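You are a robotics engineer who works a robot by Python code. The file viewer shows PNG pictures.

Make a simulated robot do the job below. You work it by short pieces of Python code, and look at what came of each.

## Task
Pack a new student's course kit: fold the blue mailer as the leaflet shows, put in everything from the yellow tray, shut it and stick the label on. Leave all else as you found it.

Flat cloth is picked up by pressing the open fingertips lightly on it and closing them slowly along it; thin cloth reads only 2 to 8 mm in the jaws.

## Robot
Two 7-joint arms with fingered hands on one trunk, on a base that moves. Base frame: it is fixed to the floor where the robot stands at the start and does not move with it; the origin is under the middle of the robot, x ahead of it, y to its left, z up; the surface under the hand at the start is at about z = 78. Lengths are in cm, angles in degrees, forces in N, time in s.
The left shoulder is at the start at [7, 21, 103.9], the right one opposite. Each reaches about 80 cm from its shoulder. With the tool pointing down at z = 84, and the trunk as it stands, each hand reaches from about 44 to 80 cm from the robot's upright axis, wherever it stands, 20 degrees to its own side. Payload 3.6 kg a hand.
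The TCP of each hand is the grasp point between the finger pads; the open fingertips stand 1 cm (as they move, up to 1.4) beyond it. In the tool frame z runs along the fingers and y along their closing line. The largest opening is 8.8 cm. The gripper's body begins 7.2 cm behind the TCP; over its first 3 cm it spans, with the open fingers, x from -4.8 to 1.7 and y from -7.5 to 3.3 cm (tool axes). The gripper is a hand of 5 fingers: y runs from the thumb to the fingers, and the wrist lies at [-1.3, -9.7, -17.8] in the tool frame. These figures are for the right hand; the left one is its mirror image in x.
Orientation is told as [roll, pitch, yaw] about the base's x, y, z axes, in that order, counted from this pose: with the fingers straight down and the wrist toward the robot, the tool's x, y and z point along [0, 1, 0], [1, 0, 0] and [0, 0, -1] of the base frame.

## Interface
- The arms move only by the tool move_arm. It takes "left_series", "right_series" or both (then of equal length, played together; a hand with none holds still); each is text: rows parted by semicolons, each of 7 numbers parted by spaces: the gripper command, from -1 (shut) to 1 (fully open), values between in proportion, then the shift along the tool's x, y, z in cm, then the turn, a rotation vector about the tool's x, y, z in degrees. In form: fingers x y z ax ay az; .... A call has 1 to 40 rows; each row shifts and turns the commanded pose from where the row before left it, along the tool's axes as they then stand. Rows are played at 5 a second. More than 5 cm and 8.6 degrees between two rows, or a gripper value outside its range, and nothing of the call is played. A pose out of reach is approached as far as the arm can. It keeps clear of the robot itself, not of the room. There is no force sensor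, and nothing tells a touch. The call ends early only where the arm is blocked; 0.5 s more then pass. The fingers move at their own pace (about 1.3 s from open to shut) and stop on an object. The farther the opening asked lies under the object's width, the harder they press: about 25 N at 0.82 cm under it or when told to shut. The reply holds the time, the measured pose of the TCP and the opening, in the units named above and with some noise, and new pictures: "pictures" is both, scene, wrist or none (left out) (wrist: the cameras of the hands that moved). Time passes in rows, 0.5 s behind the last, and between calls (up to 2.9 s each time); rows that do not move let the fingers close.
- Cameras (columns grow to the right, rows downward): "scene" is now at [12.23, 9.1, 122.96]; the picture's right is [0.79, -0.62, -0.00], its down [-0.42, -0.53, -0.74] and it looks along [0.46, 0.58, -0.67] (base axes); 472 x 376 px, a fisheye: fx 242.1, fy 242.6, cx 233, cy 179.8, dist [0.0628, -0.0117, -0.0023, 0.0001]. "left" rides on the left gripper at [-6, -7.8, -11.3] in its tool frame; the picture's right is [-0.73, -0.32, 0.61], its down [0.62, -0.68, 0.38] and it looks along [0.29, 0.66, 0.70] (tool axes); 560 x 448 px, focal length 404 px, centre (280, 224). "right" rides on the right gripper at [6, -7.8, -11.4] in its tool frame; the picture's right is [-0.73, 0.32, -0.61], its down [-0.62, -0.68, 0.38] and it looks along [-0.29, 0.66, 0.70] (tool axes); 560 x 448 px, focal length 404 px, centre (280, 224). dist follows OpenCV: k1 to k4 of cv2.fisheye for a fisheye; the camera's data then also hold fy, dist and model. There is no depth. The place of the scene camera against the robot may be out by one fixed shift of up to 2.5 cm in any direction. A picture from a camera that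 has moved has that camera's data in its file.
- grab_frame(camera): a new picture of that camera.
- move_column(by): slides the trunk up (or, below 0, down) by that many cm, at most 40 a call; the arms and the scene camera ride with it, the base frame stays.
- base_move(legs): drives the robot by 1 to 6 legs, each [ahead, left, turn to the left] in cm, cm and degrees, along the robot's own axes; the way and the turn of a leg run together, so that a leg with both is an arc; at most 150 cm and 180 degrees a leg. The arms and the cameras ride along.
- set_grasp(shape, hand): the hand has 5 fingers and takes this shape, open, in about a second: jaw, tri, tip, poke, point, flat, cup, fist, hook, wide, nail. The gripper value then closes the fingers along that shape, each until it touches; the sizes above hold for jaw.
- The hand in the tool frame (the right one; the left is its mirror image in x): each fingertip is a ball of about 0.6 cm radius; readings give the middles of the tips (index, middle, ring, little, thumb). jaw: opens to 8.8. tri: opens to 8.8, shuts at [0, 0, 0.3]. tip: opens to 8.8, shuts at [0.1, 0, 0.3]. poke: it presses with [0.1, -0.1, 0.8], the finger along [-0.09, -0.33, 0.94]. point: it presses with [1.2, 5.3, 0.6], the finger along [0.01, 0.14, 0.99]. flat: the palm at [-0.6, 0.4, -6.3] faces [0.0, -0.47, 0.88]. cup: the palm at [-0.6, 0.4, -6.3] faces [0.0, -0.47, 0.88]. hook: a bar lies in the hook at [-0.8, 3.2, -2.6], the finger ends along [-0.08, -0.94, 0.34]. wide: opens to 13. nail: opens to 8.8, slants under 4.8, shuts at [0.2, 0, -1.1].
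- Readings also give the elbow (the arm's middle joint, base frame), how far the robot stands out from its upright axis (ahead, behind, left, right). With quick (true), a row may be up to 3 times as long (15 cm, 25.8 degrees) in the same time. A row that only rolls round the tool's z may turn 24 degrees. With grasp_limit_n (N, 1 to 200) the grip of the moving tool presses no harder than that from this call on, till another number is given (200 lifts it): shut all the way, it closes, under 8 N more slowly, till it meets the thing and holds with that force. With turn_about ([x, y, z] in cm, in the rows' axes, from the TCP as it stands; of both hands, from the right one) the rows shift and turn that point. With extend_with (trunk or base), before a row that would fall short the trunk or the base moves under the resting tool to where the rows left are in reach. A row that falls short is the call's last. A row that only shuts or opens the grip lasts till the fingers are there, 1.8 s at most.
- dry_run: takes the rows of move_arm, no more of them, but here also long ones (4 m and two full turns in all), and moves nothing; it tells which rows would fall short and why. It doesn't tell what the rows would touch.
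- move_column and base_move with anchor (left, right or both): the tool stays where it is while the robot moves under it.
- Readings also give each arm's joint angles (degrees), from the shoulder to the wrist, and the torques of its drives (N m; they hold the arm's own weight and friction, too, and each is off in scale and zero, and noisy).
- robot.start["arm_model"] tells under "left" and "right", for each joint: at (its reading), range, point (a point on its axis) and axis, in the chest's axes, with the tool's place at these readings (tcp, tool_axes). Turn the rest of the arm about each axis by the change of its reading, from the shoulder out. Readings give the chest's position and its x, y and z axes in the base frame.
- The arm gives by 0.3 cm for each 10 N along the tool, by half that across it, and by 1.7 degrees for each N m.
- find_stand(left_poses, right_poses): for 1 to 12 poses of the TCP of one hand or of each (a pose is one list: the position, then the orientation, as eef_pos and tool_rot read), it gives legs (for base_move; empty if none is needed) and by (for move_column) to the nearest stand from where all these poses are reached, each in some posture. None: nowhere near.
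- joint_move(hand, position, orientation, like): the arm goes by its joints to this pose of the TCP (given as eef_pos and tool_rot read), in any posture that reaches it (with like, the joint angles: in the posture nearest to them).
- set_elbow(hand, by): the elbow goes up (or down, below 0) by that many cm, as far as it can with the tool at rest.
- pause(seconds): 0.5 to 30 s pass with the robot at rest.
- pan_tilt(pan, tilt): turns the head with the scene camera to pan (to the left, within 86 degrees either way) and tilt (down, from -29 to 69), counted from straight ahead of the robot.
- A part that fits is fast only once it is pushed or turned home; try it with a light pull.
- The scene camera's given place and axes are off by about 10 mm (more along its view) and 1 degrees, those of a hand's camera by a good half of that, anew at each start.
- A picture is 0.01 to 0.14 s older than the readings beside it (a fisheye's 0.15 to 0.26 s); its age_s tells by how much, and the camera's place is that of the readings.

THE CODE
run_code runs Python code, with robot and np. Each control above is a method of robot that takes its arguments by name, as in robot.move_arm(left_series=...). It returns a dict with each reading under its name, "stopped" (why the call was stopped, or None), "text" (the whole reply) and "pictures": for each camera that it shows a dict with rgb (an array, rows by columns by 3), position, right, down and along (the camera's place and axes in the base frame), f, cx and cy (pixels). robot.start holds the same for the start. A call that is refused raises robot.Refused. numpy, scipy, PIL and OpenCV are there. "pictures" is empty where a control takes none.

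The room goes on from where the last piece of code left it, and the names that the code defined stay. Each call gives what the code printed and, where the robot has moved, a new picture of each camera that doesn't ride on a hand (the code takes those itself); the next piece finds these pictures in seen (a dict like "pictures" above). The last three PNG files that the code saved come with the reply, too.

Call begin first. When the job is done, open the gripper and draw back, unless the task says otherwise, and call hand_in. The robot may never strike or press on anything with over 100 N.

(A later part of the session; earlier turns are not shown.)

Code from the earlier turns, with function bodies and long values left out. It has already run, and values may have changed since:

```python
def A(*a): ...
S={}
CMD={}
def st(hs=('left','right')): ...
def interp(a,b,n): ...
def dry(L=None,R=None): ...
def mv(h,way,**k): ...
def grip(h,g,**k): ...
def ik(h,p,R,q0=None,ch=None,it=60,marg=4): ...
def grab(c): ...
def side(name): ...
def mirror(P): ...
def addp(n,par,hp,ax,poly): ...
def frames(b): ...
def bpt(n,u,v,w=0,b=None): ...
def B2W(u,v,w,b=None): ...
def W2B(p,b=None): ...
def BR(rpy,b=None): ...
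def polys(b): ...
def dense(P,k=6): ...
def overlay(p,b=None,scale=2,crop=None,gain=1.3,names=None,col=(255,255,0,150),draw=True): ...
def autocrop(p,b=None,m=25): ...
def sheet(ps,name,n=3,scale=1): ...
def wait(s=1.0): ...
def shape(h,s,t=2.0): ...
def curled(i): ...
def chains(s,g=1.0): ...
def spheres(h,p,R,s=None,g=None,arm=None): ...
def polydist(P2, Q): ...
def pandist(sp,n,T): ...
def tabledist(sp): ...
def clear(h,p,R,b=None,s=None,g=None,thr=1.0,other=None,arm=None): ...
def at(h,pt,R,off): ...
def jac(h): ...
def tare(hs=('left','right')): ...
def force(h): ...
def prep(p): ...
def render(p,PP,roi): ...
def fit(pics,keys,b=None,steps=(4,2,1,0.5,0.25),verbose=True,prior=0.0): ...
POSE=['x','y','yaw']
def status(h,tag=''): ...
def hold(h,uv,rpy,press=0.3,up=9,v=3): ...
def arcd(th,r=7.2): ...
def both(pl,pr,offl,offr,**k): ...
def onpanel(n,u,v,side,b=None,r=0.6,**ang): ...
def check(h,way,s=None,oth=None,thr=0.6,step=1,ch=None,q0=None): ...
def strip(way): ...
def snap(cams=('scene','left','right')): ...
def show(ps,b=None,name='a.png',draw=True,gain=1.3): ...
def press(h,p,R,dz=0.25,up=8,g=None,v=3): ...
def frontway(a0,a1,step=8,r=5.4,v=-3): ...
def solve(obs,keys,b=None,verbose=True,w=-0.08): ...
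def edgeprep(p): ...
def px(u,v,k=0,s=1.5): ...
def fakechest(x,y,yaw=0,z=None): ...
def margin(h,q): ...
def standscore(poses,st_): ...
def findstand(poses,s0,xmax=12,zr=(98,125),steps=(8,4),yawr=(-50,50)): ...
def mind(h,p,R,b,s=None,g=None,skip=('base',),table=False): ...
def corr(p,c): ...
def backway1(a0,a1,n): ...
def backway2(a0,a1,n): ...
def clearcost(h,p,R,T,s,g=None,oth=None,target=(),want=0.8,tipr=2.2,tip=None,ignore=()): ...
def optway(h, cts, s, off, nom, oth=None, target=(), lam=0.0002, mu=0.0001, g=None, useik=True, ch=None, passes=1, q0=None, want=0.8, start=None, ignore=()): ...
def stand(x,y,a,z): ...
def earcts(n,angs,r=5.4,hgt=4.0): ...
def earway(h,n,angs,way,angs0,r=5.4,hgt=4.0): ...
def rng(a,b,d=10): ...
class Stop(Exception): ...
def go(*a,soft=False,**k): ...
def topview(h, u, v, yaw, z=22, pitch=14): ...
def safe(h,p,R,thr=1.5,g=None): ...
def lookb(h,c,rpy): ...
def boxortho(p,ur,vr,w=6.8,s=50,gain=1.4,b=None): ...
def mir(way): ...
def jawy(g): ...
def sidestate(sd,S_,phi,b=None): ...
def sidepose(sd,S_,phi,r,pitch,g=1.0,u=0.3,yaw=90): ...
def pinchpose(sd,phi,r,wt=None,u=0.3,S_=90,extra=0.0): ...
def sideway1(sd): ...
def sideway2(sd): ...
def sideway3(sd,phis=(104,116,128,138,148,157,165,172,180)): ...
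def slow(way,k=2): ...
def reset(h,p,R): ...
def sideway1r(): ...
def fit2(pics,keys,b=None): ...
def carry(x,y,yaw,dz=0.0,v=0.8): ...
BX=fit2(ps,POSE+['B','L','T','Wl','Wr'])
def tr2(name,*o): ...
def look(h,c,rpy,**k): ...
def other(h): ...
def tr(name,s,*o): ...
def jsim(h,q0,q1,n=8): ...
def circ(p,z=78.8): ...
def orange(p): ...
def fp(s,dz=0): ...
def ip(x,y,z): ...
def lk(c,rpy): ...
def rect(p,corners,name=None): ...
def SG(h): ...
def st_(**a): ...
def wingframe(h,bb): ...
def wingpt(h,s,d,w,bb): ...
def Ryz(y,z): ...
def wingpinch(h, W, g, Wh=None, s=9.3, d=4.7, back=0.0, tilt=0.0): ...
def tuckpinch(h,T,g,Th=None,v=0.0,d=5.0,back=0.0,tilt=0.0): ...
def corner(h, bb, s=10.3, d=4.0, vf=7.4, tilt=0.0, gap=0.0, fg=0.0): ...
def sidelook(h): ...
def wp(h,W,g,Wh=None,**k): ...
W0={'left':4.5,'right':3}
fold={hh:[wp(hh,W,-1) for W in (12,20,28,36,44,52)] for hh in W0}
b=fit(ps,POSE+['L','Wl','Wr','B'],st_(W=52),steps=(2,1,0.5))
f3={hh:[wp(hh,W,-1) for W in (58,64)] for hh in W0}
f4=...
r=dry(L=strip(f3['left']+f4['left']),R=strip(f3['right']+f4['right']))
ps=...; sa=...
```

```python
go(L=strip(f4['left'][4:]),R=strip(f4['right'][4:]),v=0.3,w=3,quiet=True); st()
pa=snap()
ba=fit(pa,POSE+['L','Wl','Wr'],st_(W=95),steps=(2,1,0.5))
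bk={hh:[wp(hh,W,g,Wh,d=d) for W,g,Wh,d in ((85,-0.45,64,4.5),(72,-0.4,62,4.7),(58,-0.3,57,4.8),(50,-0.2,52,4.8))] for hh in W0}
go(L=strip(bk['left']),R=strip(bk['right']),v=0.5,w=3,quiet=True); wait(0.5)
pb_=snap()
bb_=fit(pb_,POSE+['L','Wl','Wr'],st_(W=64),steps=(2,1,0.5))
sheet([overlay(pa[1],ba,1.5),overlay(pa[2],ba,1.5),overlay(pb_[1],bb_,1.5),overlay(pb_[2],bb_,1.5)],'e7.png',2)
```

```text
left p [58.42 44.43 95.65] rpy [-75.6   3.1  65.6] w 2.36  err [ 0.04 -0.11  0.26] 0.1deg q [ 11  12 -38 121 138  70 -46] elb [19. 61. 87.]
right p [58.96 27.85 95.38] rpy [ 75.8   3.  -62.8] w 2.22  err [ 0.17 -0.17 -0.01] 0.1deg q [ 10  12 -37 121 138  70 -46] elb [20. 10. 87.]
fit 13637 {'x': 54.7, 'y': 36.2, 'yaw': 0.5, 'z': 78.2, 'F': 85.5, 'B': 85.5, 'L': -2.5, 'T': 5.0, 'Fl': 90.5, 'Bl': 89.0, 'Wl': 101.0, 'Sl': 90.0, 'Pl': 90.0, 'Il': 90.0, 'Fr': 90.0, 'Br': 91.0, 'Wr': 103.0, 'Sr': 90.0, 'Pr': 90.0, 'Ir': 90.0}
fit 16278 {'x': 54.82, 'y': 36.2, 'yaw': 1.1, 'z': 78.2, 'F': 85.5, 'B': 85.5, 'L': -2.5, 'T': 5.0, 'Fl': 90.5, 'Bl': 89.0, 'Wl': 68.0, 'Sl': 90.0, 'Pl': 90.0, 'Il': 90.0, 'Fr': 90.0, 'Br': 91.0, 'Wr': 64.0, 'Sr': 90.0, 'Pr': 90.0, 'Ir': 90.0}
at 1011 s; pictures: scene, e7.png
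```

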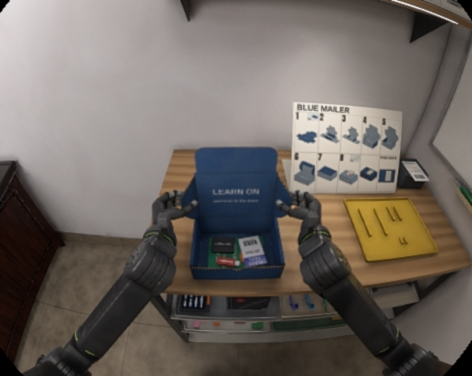

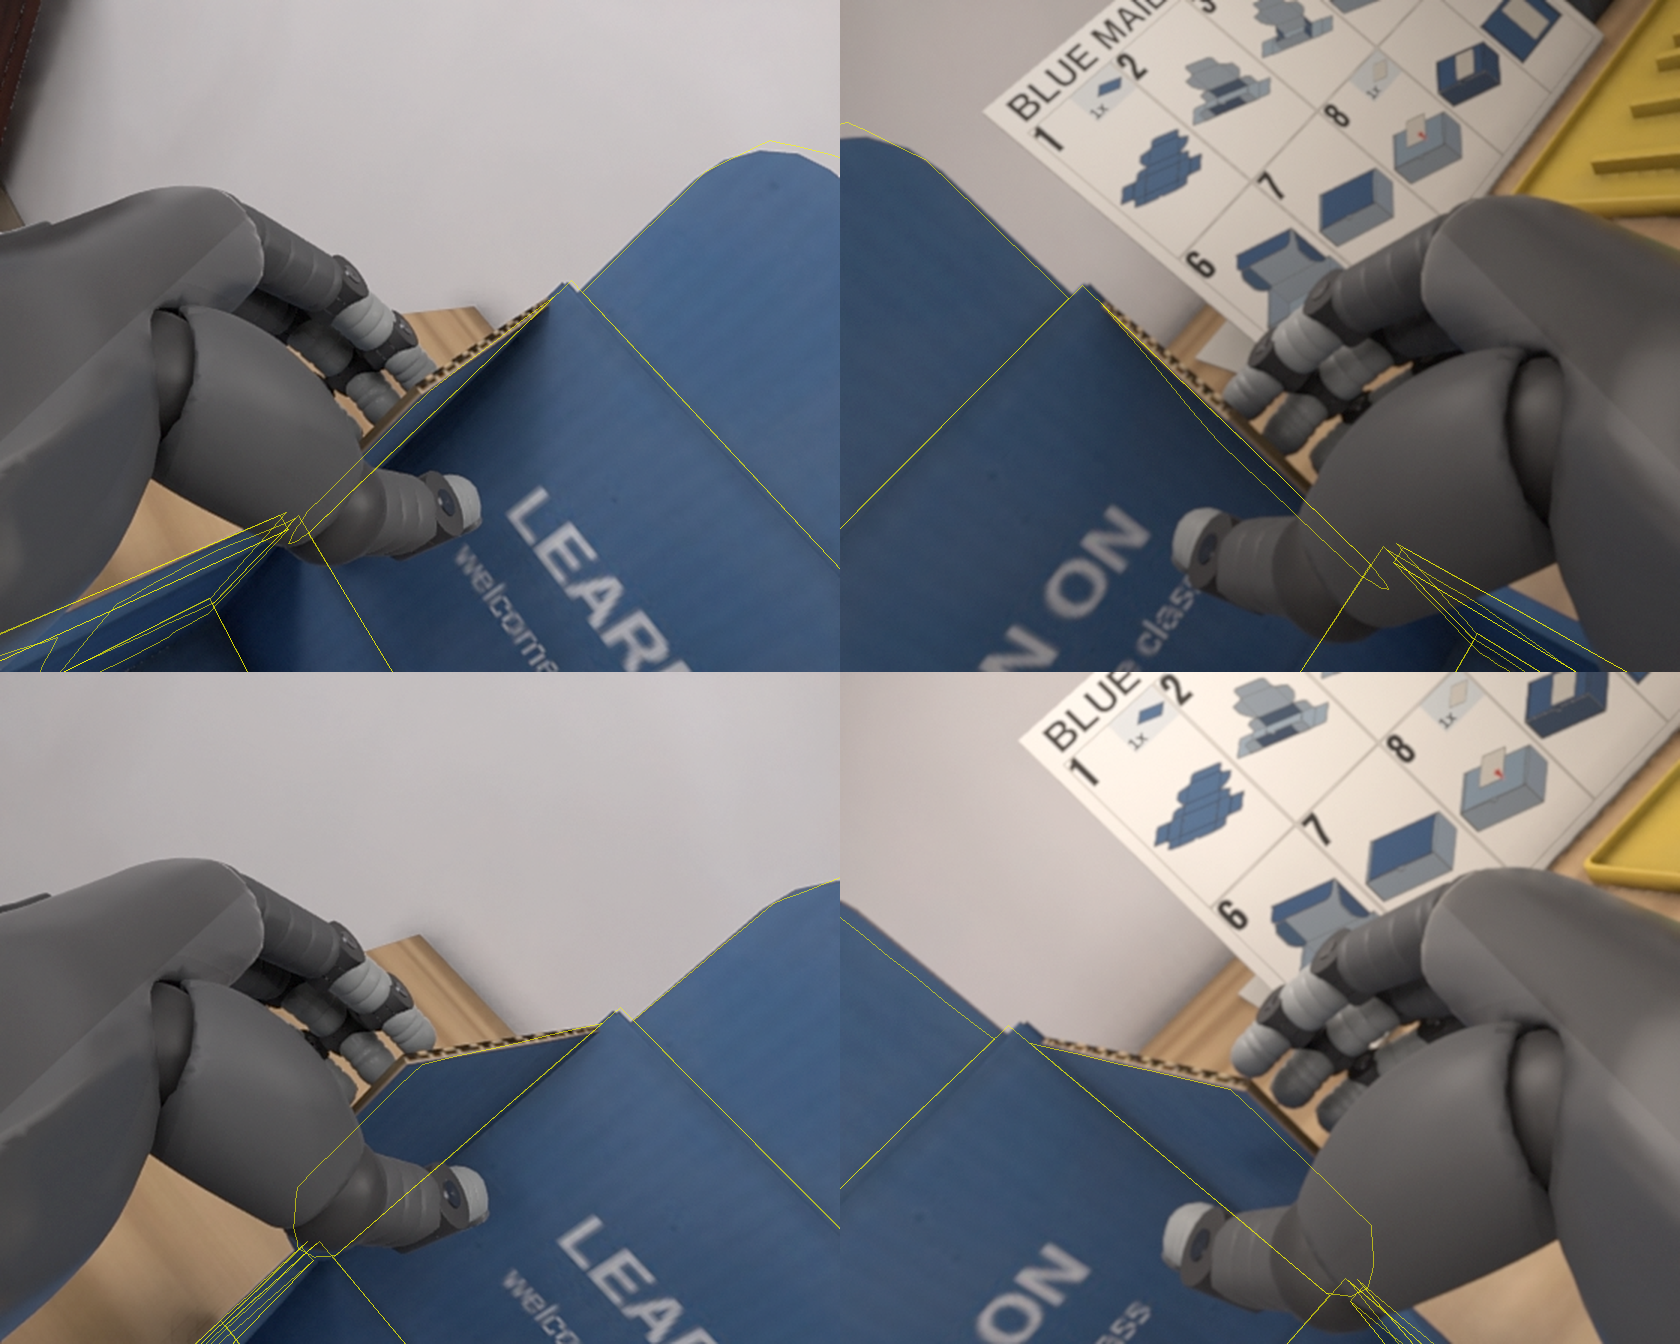

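```python
BX.update(x=bb_['x'],y=bb_['y'],yaw=bb_['yaw'],L=-2,Wl=67,Wr=65)
def backoff(h,d): return (CMD[h][0]-CMD[h][1][:,2]*d,CMD[h][1])
go(L=backoff('left',4.5),R=backoff('right',4.5),v=1,quiet=True)
wy={hh:[(CMD[hh][0]+A(0,SG(hh)*7,1),wp(hh,30,0)[1]),(B2W(1,SG(hh)*25,18),wp(hh,5,0)[1])] for hh in W0}
r=dry(L=wy['left'],R=wy['right'])
go(L=wy['left'],R=wy['right'],v=2,soft=True)
```

```text
every row is in reach
left fingertips at the last pose, as now bent (base frame): [[32.1, 77.6, 96.4], [31.8, 77.8, 95.0], [31.5, 78.1, 93.7], [30.9, 79.3, 92.6], [27.7, 75.5, 96.4]]
right fingertips at the last pose, as now bent (base frame): [[50.8, 31.6, 96.3], [50.8, 31.4, 94.9], [50.8, 30.9, 93.6], [51.1, 29.8, 92.4], [46.3, 30.2, 96.3]]
left p [55.32 61.24 96.26] rpy [-81.4   6.7   6.1] w 3.22  err [-0.02  0.03  0.06] 0.2deg q [ 10  64 -21  99 140 -32   9] elb [ 15.  83. 103.]
right p [56.4  11.3  96.13] rpy [81.5  6.2 -4. ] w 3.42  err [ 0.09  0.08 -0.07] 0.3deg q [  6  63 -17 101 138 -31  10] elb [ 17. -13. 102.]
at 1015 s; pictures: scene
```

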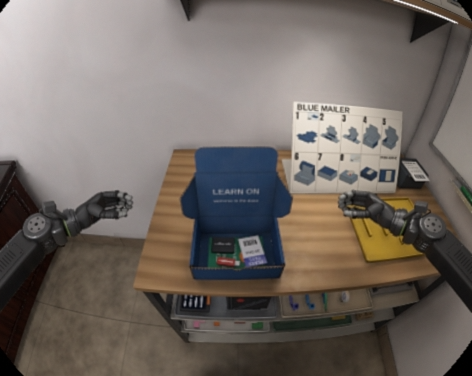

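```python
go(L=sidelook('left'),R=sidelook('right')); wait(0.5)
ps=snap()
b=fit(ps,POSE+['B','L','T','Wl','Wr'],steps=(2,1,0.5,0.25)); BX.update(b)
show(ps,b,'e8.png')
TT=15
def tp(T,g,Th=None,**k): return tuckpinch('left',T,g,Th,tilt=TT,v=0.3,**k)
T0=BX['T']
ta=[tp(T0,-0.3,d=4.8,back=4.5),tp(T0,-0.3,d=4.8)]
tf=[tp(T,-1,d=4.8) for T in (14,24,34,44,54,64,74)]
tf2=[tp(T,g,74,d=4.8) for T,g in ((76,-0.85),(81,-0.7),(88,-0.55),(96,-0.5))]
pre=[(B2W(0,20,26),BR((-10,-20,-35))),(B2W(3,8,33),BR((-15,-5,-8)))]
check('left',[(w[0],w[1],0,BX) for w in pre]+ta+tf+tf2,'jaw',other('left'),thr=0.8,step=1)
r=dry(L=pre+strip(ta+tf+tf2))
```

```text
left p [52.36 59.03 95.26] rpy [  0.2 -25.1 -60.8] w 4.2  err [-0.02 -0.13  0.06] 0.3deg q [ 21  63 -20 108 109 -52 -49] elb [ 18.  83. 103.]
right p [53.31 13.11 95.09] rpy [  0.  -25.2  63.1] w 4.23  err [ 0.04 -0.06 -0.11] 0.2deg q [ 17  63 -16 110 108 -52 -47] elb [ 20. -13. 103.]
fit 21161 {'x': 55.14, 'y': 36.14, 'yaw': 2.3, 'z': 78.2, 'F': 85.5, 'B': 85.5, 'T': -3.5, 'Fl': 90.5, 'Bl': 89.0, 'Wl': 67.5, 'Sl': 90.0, 'Pl': 90.0, 'Il': 90.0, 'Fr': 90.0, 'Br': 91.0, 'Wr': 68.0, 'Sr': 90.0, 'Pr': 90.0, 'Ir': 90.0}
0 [ 54.3  56.1 104.2] ik 0.0 0.0 [ 47  68 -37 119  84 -49  10] {}
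1 [ 57.8  44.3 111.2] ik 0.0 0.0 [110  45 -94 112  75 -62  71] {}
2 [ 65.3  36.9 108.9] ik 0.0 0.0 [ 110   20 -101   79   90  -64   68] {}
3 [ 64.7  36.9 104.5] ik 0.0 0.0 [ 105   22 -101   83   84  -62   72] {}
4 [ 63.2  36.8 104.5] ik 0.0 0.0 [ 103   28 -100  102   55  -61   92] {'T': 'thumb -0.2'}
5 [ 62.3  36.8 104.3] ik 0.0 0.0 [ 99  30 -99 110  38 -66 100] {'T': 'thumb -0.2'}
6 [ 61.5  36.8 103.9] ik 0.0 0.0 [ 92  32 -97 117  20 -72 103] {'T': 'thumb -0.2'}
7 [ 60.8  36.7 103.4] ik 0.0 0.0 [ 73  32 -83 120   0 -76  94] {'T': 'thumb -0.2'}
8 [ 60.1  36.7 102.8] ik 0.0 0.0 [ 41  25 -58 121 -22 -68  71] {'T': 'thumb -0.2'}
9 [ 59.6  36.7 102.1] ik 0.0 0.0 [ 25  18 -48 120 -40 -52  66] {'T': 'thumb -0.2'}
10 [ 59.2  36.7 101.3] ik 0.0 0.0 [ 18  16 -45 116 -61 -40  77] {'T': 'thumb -0.2'}
11 [ 59.   36.7 100.8] ik 0.0 0.0 [ 17  16 -45 115 -62 -39  77] {'T': 'ring -0.2'}
12 [ 58.7  36.7 100.1] ik 0.0 0.0 [ 16  15 -45 115 -64 -39  79] {'T': 'ring -0.2'}
13 [58.4 36.6 99.3] ik 0.0 0.0 [ 14  16 -45 114 -67 -38  81] {'T': 'ring -0.2'}
14 [58.3 36.6 98.5] ik 0.0 0.0 [ 14  16 -45 114 -69 -38  83] {'T': 'ring -0.3'}
every row is in reach
left fingertips at the last pose, as now bent (base frame): [[42.6, 54.9, 101.1], [42.3, 56.4, 101.1], [41.8, 57.6, 101.0], [40.6, 58.8, 101.5], [40.6, 54.6, 95.8]]
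at 1019 s; pictures: scene, e8.png
```

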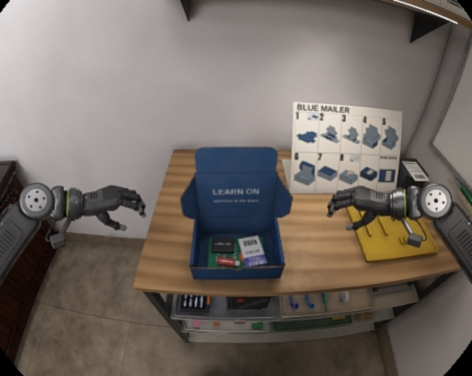

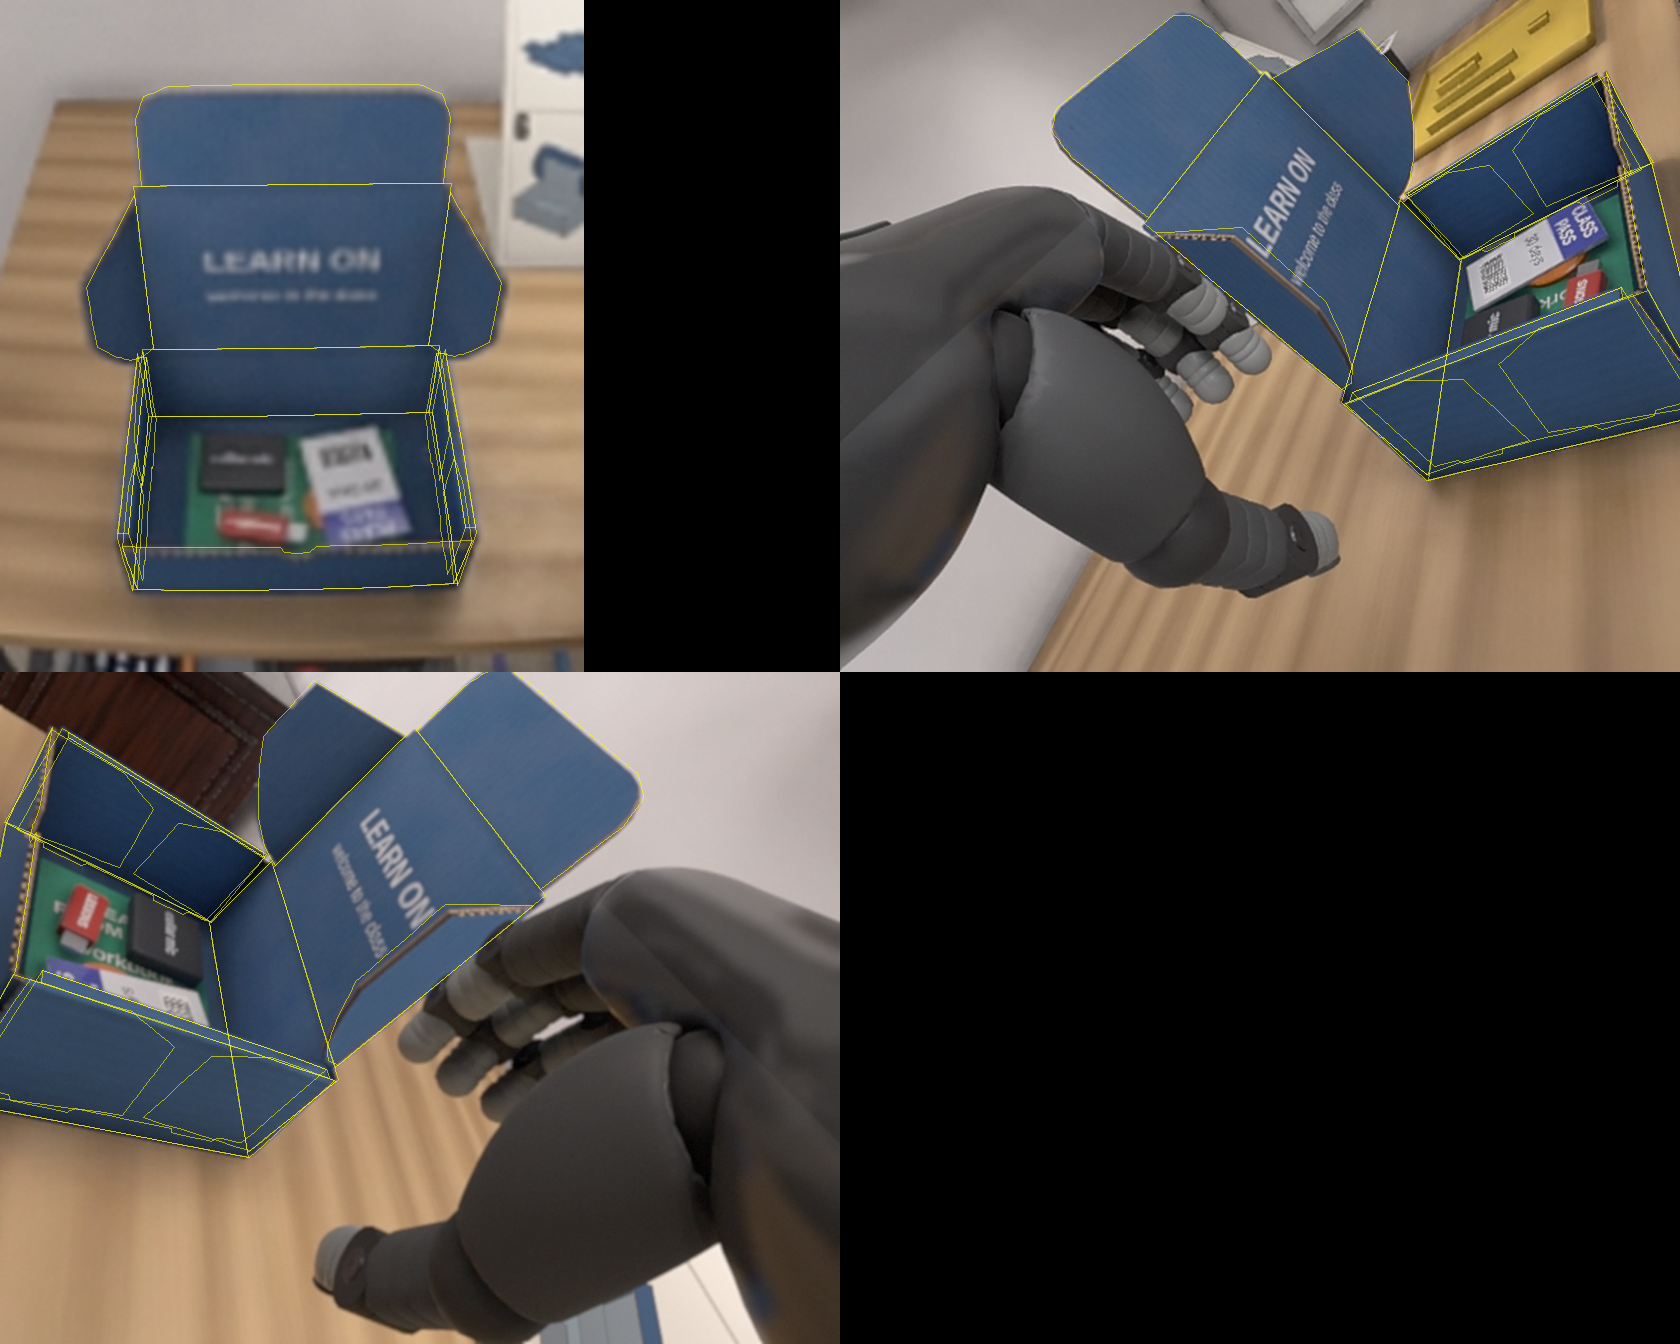

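```python
BX['T']=T0=0.0
ta=[tp(T0,-0.2,d=4.8,back=4.5),tp(T0,-0.2,d=4.8)]
mv('left',pre+strip(ta[:1]),v=2.5,quiet=True); mv('left',strip(ta[1:]),v=1); wait(0.5)
ps=snap(); show(ps,None,'e9.png')
```

```text
left p [ 64.34  36.73 104.63] rpy [-15.2   4.4   2.2] w 3.58  err [-0.08 -0.16  0.13] 0.2deg q [100  24 -92  88  73 -67  75] elb [ 39.  67. 121.]
at 1026 s; pictures: scene, e9.png
```

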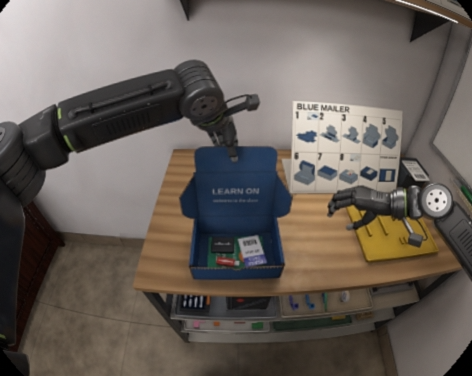

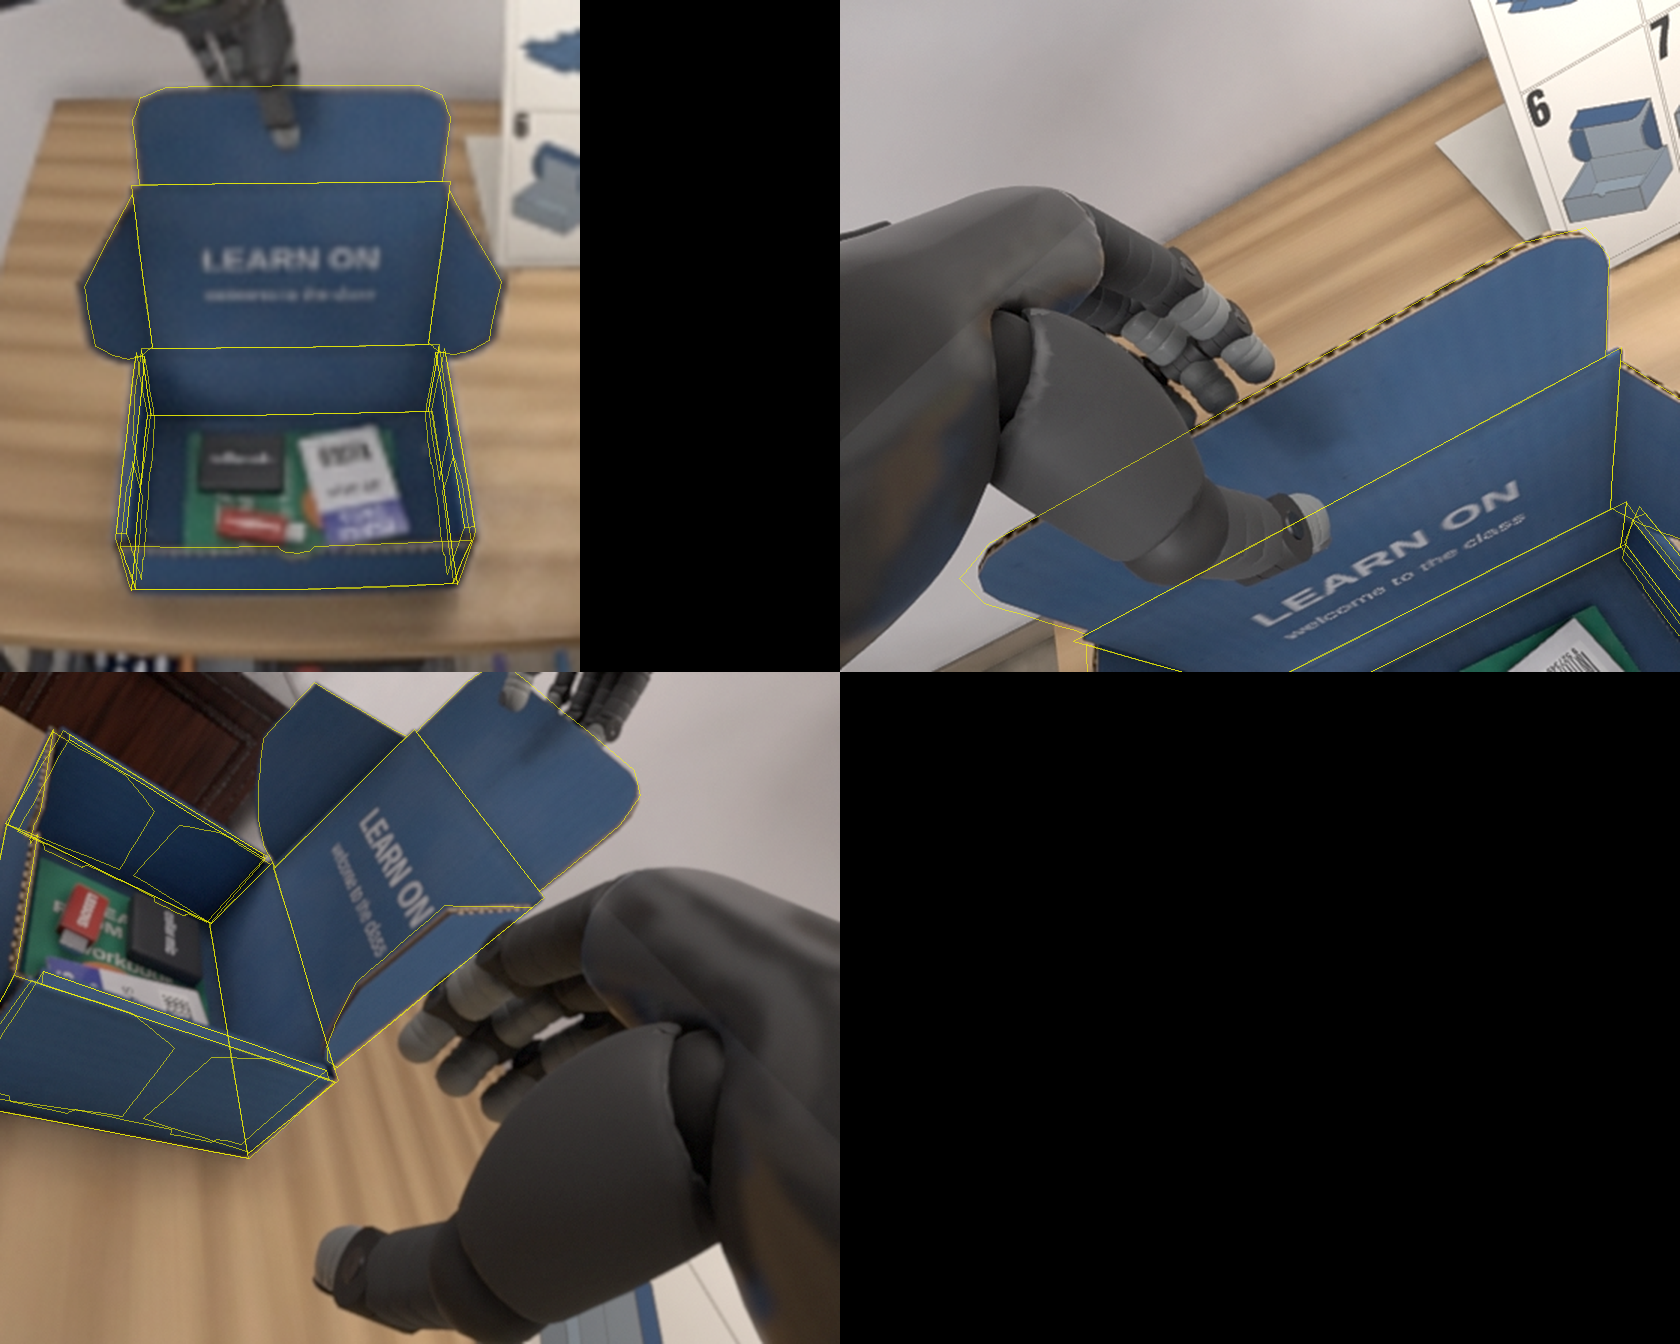

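```python
grip('left',-1,grasp_limit_n=12,quiet=True); wait(0.6)
tf=[tp(T,-1,d=4.8) for T in (8,16,24,32,40,48,56,64,74)]
tare(['left'])
mv('left',strip(tf[:5]),v=0.5,w=3,quiet=True); status('left'); ra=grab('right')
mv('left',strip(tf[5:]),v=0.5,w=3); status('left')
ps=snap(); b=fit(ps,POSE+['L','T'],st_(T=74),steps=(2,1,0.5)); show(ps+[ra],b,'e10.png')
```

```text
left p [ 60.62  36.45 104.43] err [-0.43 -0.31  0.81] F [-0.1 -0.6 16.7] idx [-0.22  0.31  0.35] th [-0.03 -0.66  0.15]
left p [ 58.89  36.53 101.83] rpy [-15.3 -69.7   1.9] w 0.0  err [-0.31 -0.15  0.54] 0.7deg q [ 64  32 -96 117 -49 -79 107] elb [ 35.  71. 103.]
 left p [ 58.89  36.53 101.83] err [-0.31 -0.15  0.54] F [12.8 -5.9  6.3] idx [-0.43  0.2   0.36] th [ 0.02 -0.79  0.21]
fit 7790 {'x': 55.14, 'y': 36.14, 'yaw': 2.6, 'z': 78.2, 'F': 85.5, 'B': 85.5, 'L': 1.0, 'T': 72.0, 'Fl': 90.5, 'Bl': 89.0, 'Wl': 67.5, 'Sl': 90.0, 'Pl': 90.0, 'Il': 90.0, 'Fr': 90.0, 'Br': 91.0, 'Wr': 68.0, 'Sr': 90.0, 'Pr': 90.0, 'Ir': 90.0}
at 1036 s; pictures: scene, e10.png
```

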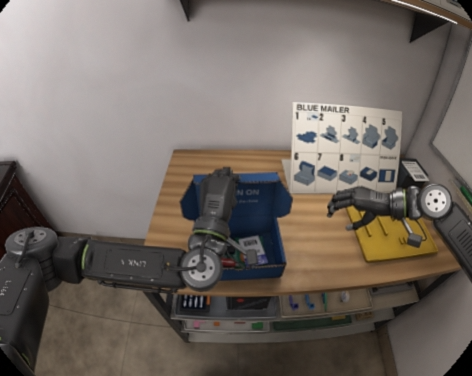

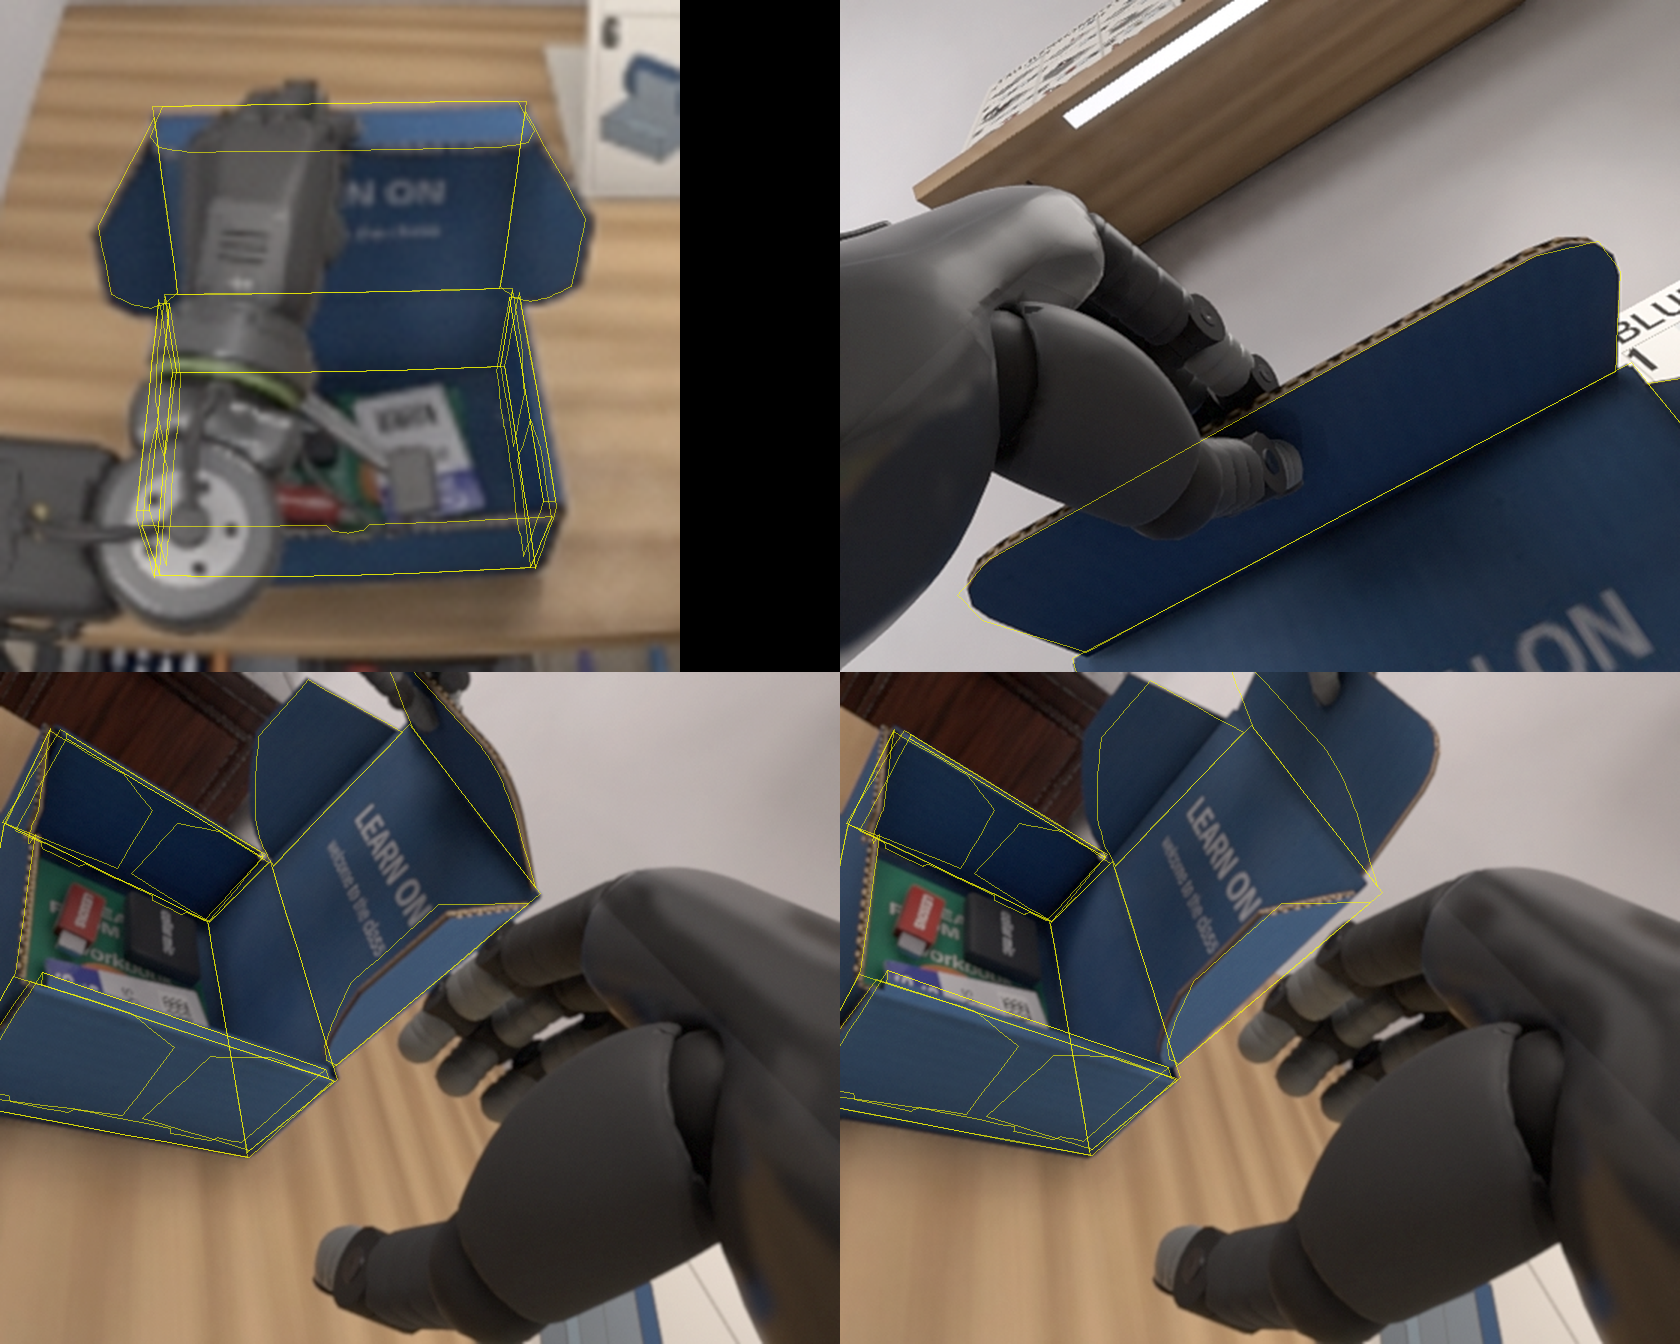

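```python
tf2=[tp(T,g,74,d=4.8) for T,g in ((77,-0.85),(82,-0.7),(89,-0.55),(98,-0.5))]
tb=[tp(T,g,Th,d=4.9) for T,g,Th in ((85,-0.5,72),(70,-0.4,66),(55,-0.3,60),(45,-0.2,58))]
r=dry(L=strip(tf2+tb))
mv('left',strip(tf2),v=0.3,w=3); pa=snap(); ba=fit(pa,['L','T'],st_(T=92),steps=(2,1,0.5))
mv('left',strip(tb),v=0.5,w=3); wait(0.5); pb_=snap(); bb_=fit(pb_,POSE+['L','T'],st_(T=62),steps=(2,1,0.5))
sheet([overlay(pa[1],ba,1.5),overlay(pa[2],ba,1.5),overlay(pb_[1],bb_,1.5),overlay(pb_[2],bb_,1.5)],'e11.png',2)
```

```text
every row is in reach
left fingertips at the last pose, as now bent (base frame): [[42.9, 55.1, 102.1], [42.7, 56.4, 101.9], [42.2, 57.7, 101.8], [41.0, 58.9, 102.2], [42.2, 55.3, 101.3]]
left p [57.87 36.43 98.71] rpy [-15.4 -70.    2.5] w 2.09  err [-0.37 -0.21  0.38] 0.5deg q [ 42  30 -79 114 -60 -67 100] elb [30. 70. 96.]
fit 10238 {'x': 55.14, 'y': 36.14, 'yaw': 2.3, 'z': 78.2, 'F': 85.5, 'B': 85.5, 'L': 5.0, 'T': 90.0, 'Fl': 90.5, 'Bl': 89.0, 'Wl': 67.5, 'Sl': 90.0, 'Pl': 90.0, 'Il': 90.0, 'Fr': 90.0, 'Br': 91.0, 'Wr': 68.0, 'Sr': 90.0, 'Pr': 90.0, 'Ir': 90.0}
left p [ 59.58  36.53 102.01] rpy [-15.  -53.9   2.4] w 3.3  err [-0.06 -0.17  0.13] 0.4deg q [ 49  29 -71 122 -29 -71  84] elb [32. 69. 98.]
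fit 8507 {'x': 55.14, 'y': 36.01, 'yaw': 4.4, 'z': 78.2, 'F': 85.5, 'B': 85.5, 'L': 1.0, 'T': 58.0, 'Fl': 90.5, 'Bl': 89.0, 'Wl': 67.5, 'Sl': 90.0, 'Pl': 90.0, 'Il': 90.0, 'Fr': 90.0, 'Br': 91.0, 'Wr': 68.0, 'Sr': 90.0, 'Pr': 90.0, 'Ir': 90.0}
at 1042 s; pictures: scene, e11.png
```

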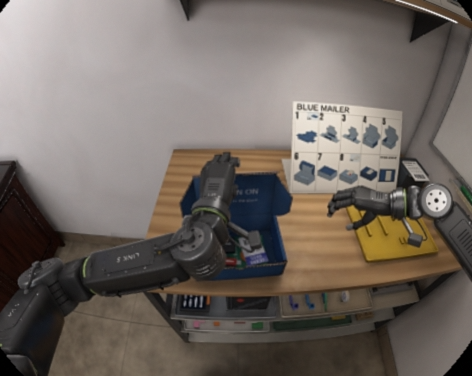

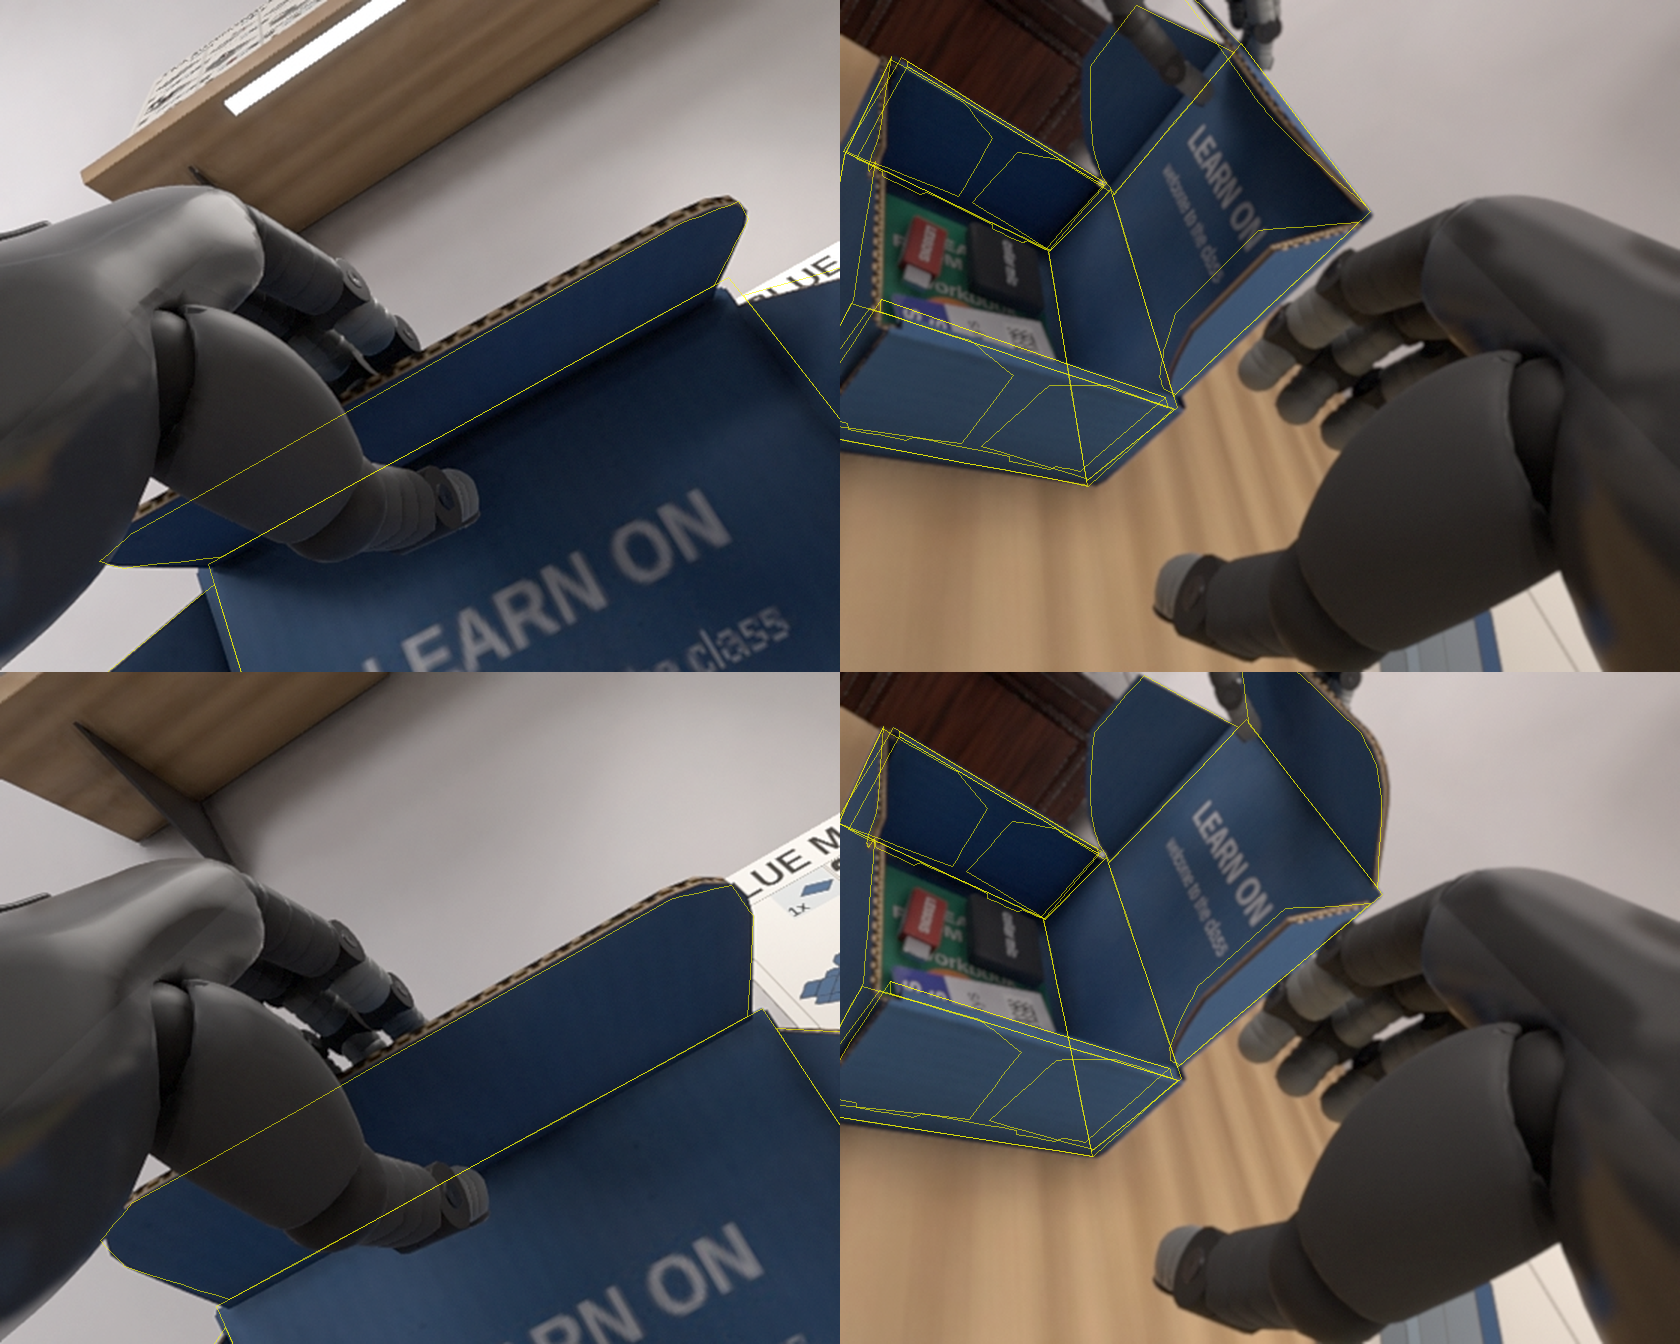

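```python
BX.update(bb_)
way=[backoff('left',4.5),(B2W(-4,10,27),BR((-15,-35,-15))),(B2W(-3,22,21),BR((0,-25,-50))),sidelook('left')]
for w in way: print(clear('left',w[0],w[1],None,'jaw',0,2))
r=dry(L=way)
mv('left',way[:1],v=1,quiet=True); mv('left',way[1:],v=2.5); mv('right',sidelook('right')); wait(0.5)
ps=snap()
b=fit(ps,POSE+['B','L','T','Wl','Wr'],steps=(2,1,0.5,0.25)); BX.update(b)
show(ps,b,'e12.png')
```

```text
{}
{}
{}
{}
left hand would fall short: row 2 (row 2: joint 4 at its end (1 is at the shoulder); short by 2.3 cm and 5.0 degrees; another posture of the arm reaches the last pose; with extend_with the robot looks for a place from which the rows are in reach)
left fingertips at the last pose, as now bent (base frame): [[28.4, 71.4, 95.9], [29.3, 72.4, 95.9], [30.0, 73.7, 96.3], [30.5, 74.8, 97.3], [25.2, 74.3, 94.0]]
NOTE: ['left hand out of reach, approached as far as the arm can: row 4 (row 4: joint 4 at its end (1 is at the shoulder); short by 2.6 cm and 6.0 degrees)']
STOPPED: None
left p [ 51.72  43.65 105.13] rpy [-15.  -39.7  -7.7] w 3.32  err [  0.34 -15.14   9.93] 45.9deg q [ 45  50 -53 144   6 -68  72] elb [ 27.  78. 102.]
Traceback (most recent call last):
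  File "code167", line 5, in <module>
    mv('left',way[:1],v=1,quiet=True); mv('left',way[1:],v=2.5); mv('right',sidelook('right')); wait(0.5)
                                       ~~^^^^^^^^^^^^^^^^^^^^^^
  File "code53", line 6, in go
    if not ok and not soft: raise Stop('move stopped')
                            ^^^^^^^^^^^^^^^^^^^^^^^^^^
Stop: move stopped
at 1044 s; pictures: scene
```

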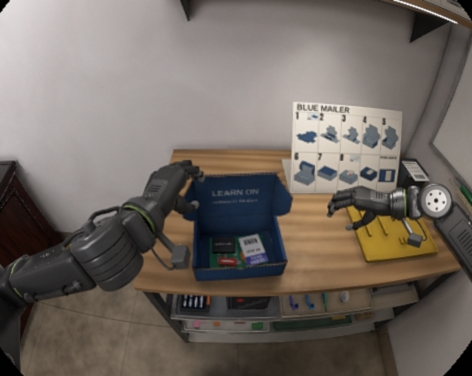

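```python
way=[(B2W(-0.5,17,27.5),BR((-5,-25,-30))),(B2W(-1,23,23),BR((0,-25,-55))),sidelook('left')]
for w in way: print(clear('left',w[0],w[1],None,'jaw',0,2))
print([clear('left',*w[:2],None,'jaw',0,2) for w in interp(CMD['left'],way[0],4)])
r=dry(L=way)
if 'every row' in r['text']:
    mv('left',way,v=2.5); mv('right',sidelook('right')); wait(0.5)
    ps=snap()
    b=fit(ps,POSE+['B','L','T','Wl','Wr'],steps=(2,1,0.5,0.25)); BX.update(b)
    show(ps,b,'e12.png')
```

```text
{}
{}
{}
[{}, {}, {}, {}]
every row is in reach
left fingertips at the last pose, as now bent (base frame): [[28.5, 71.4, 95.8], [29.4, 72.5, 95.9], [30.0, 73.7, 96.2], [30.6, 74.9, 97.2], [25.3, 74.4, 93.9]]
left p [51.4  58.51 95.34] rpy [  0.2 -25.  -57.2] w 4.24  err [ 0.02 -0.29  0.14] 0.5deg q [ 44  78 -54 114 122 -33 -52] elb [ 17.  86. 111.]
right p [54.95 12.98 95.05] rpy [ -0.2 -25.4  66.6] w 4.23  err [ 0.04  0.05 -0.15] 0.5deg q [ 23  60 -19 104 109 -57 -52] elb [ 22. -12. 102.]
fit 17610 {'x': 55.26, 'y': 35.95, 'yaw': 6.2, 'z': 78.2, 'F': 85.5, 'B': 87.5, 'T': 58.0, 'Fl': 90.5, 'Bl': 89.0, 'Wl': 69.5, 'Sl': 90.0, 'Pl': 90.0, 'Il': 90.0, 'Fr': 90.0, 'Br': 91.0, 'Wr': 68.5, 'Sr': 90.0, 'Pr': 90.0, 'Ir': 90.0}
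at 1048 s; pictures: scene, e12.png
```

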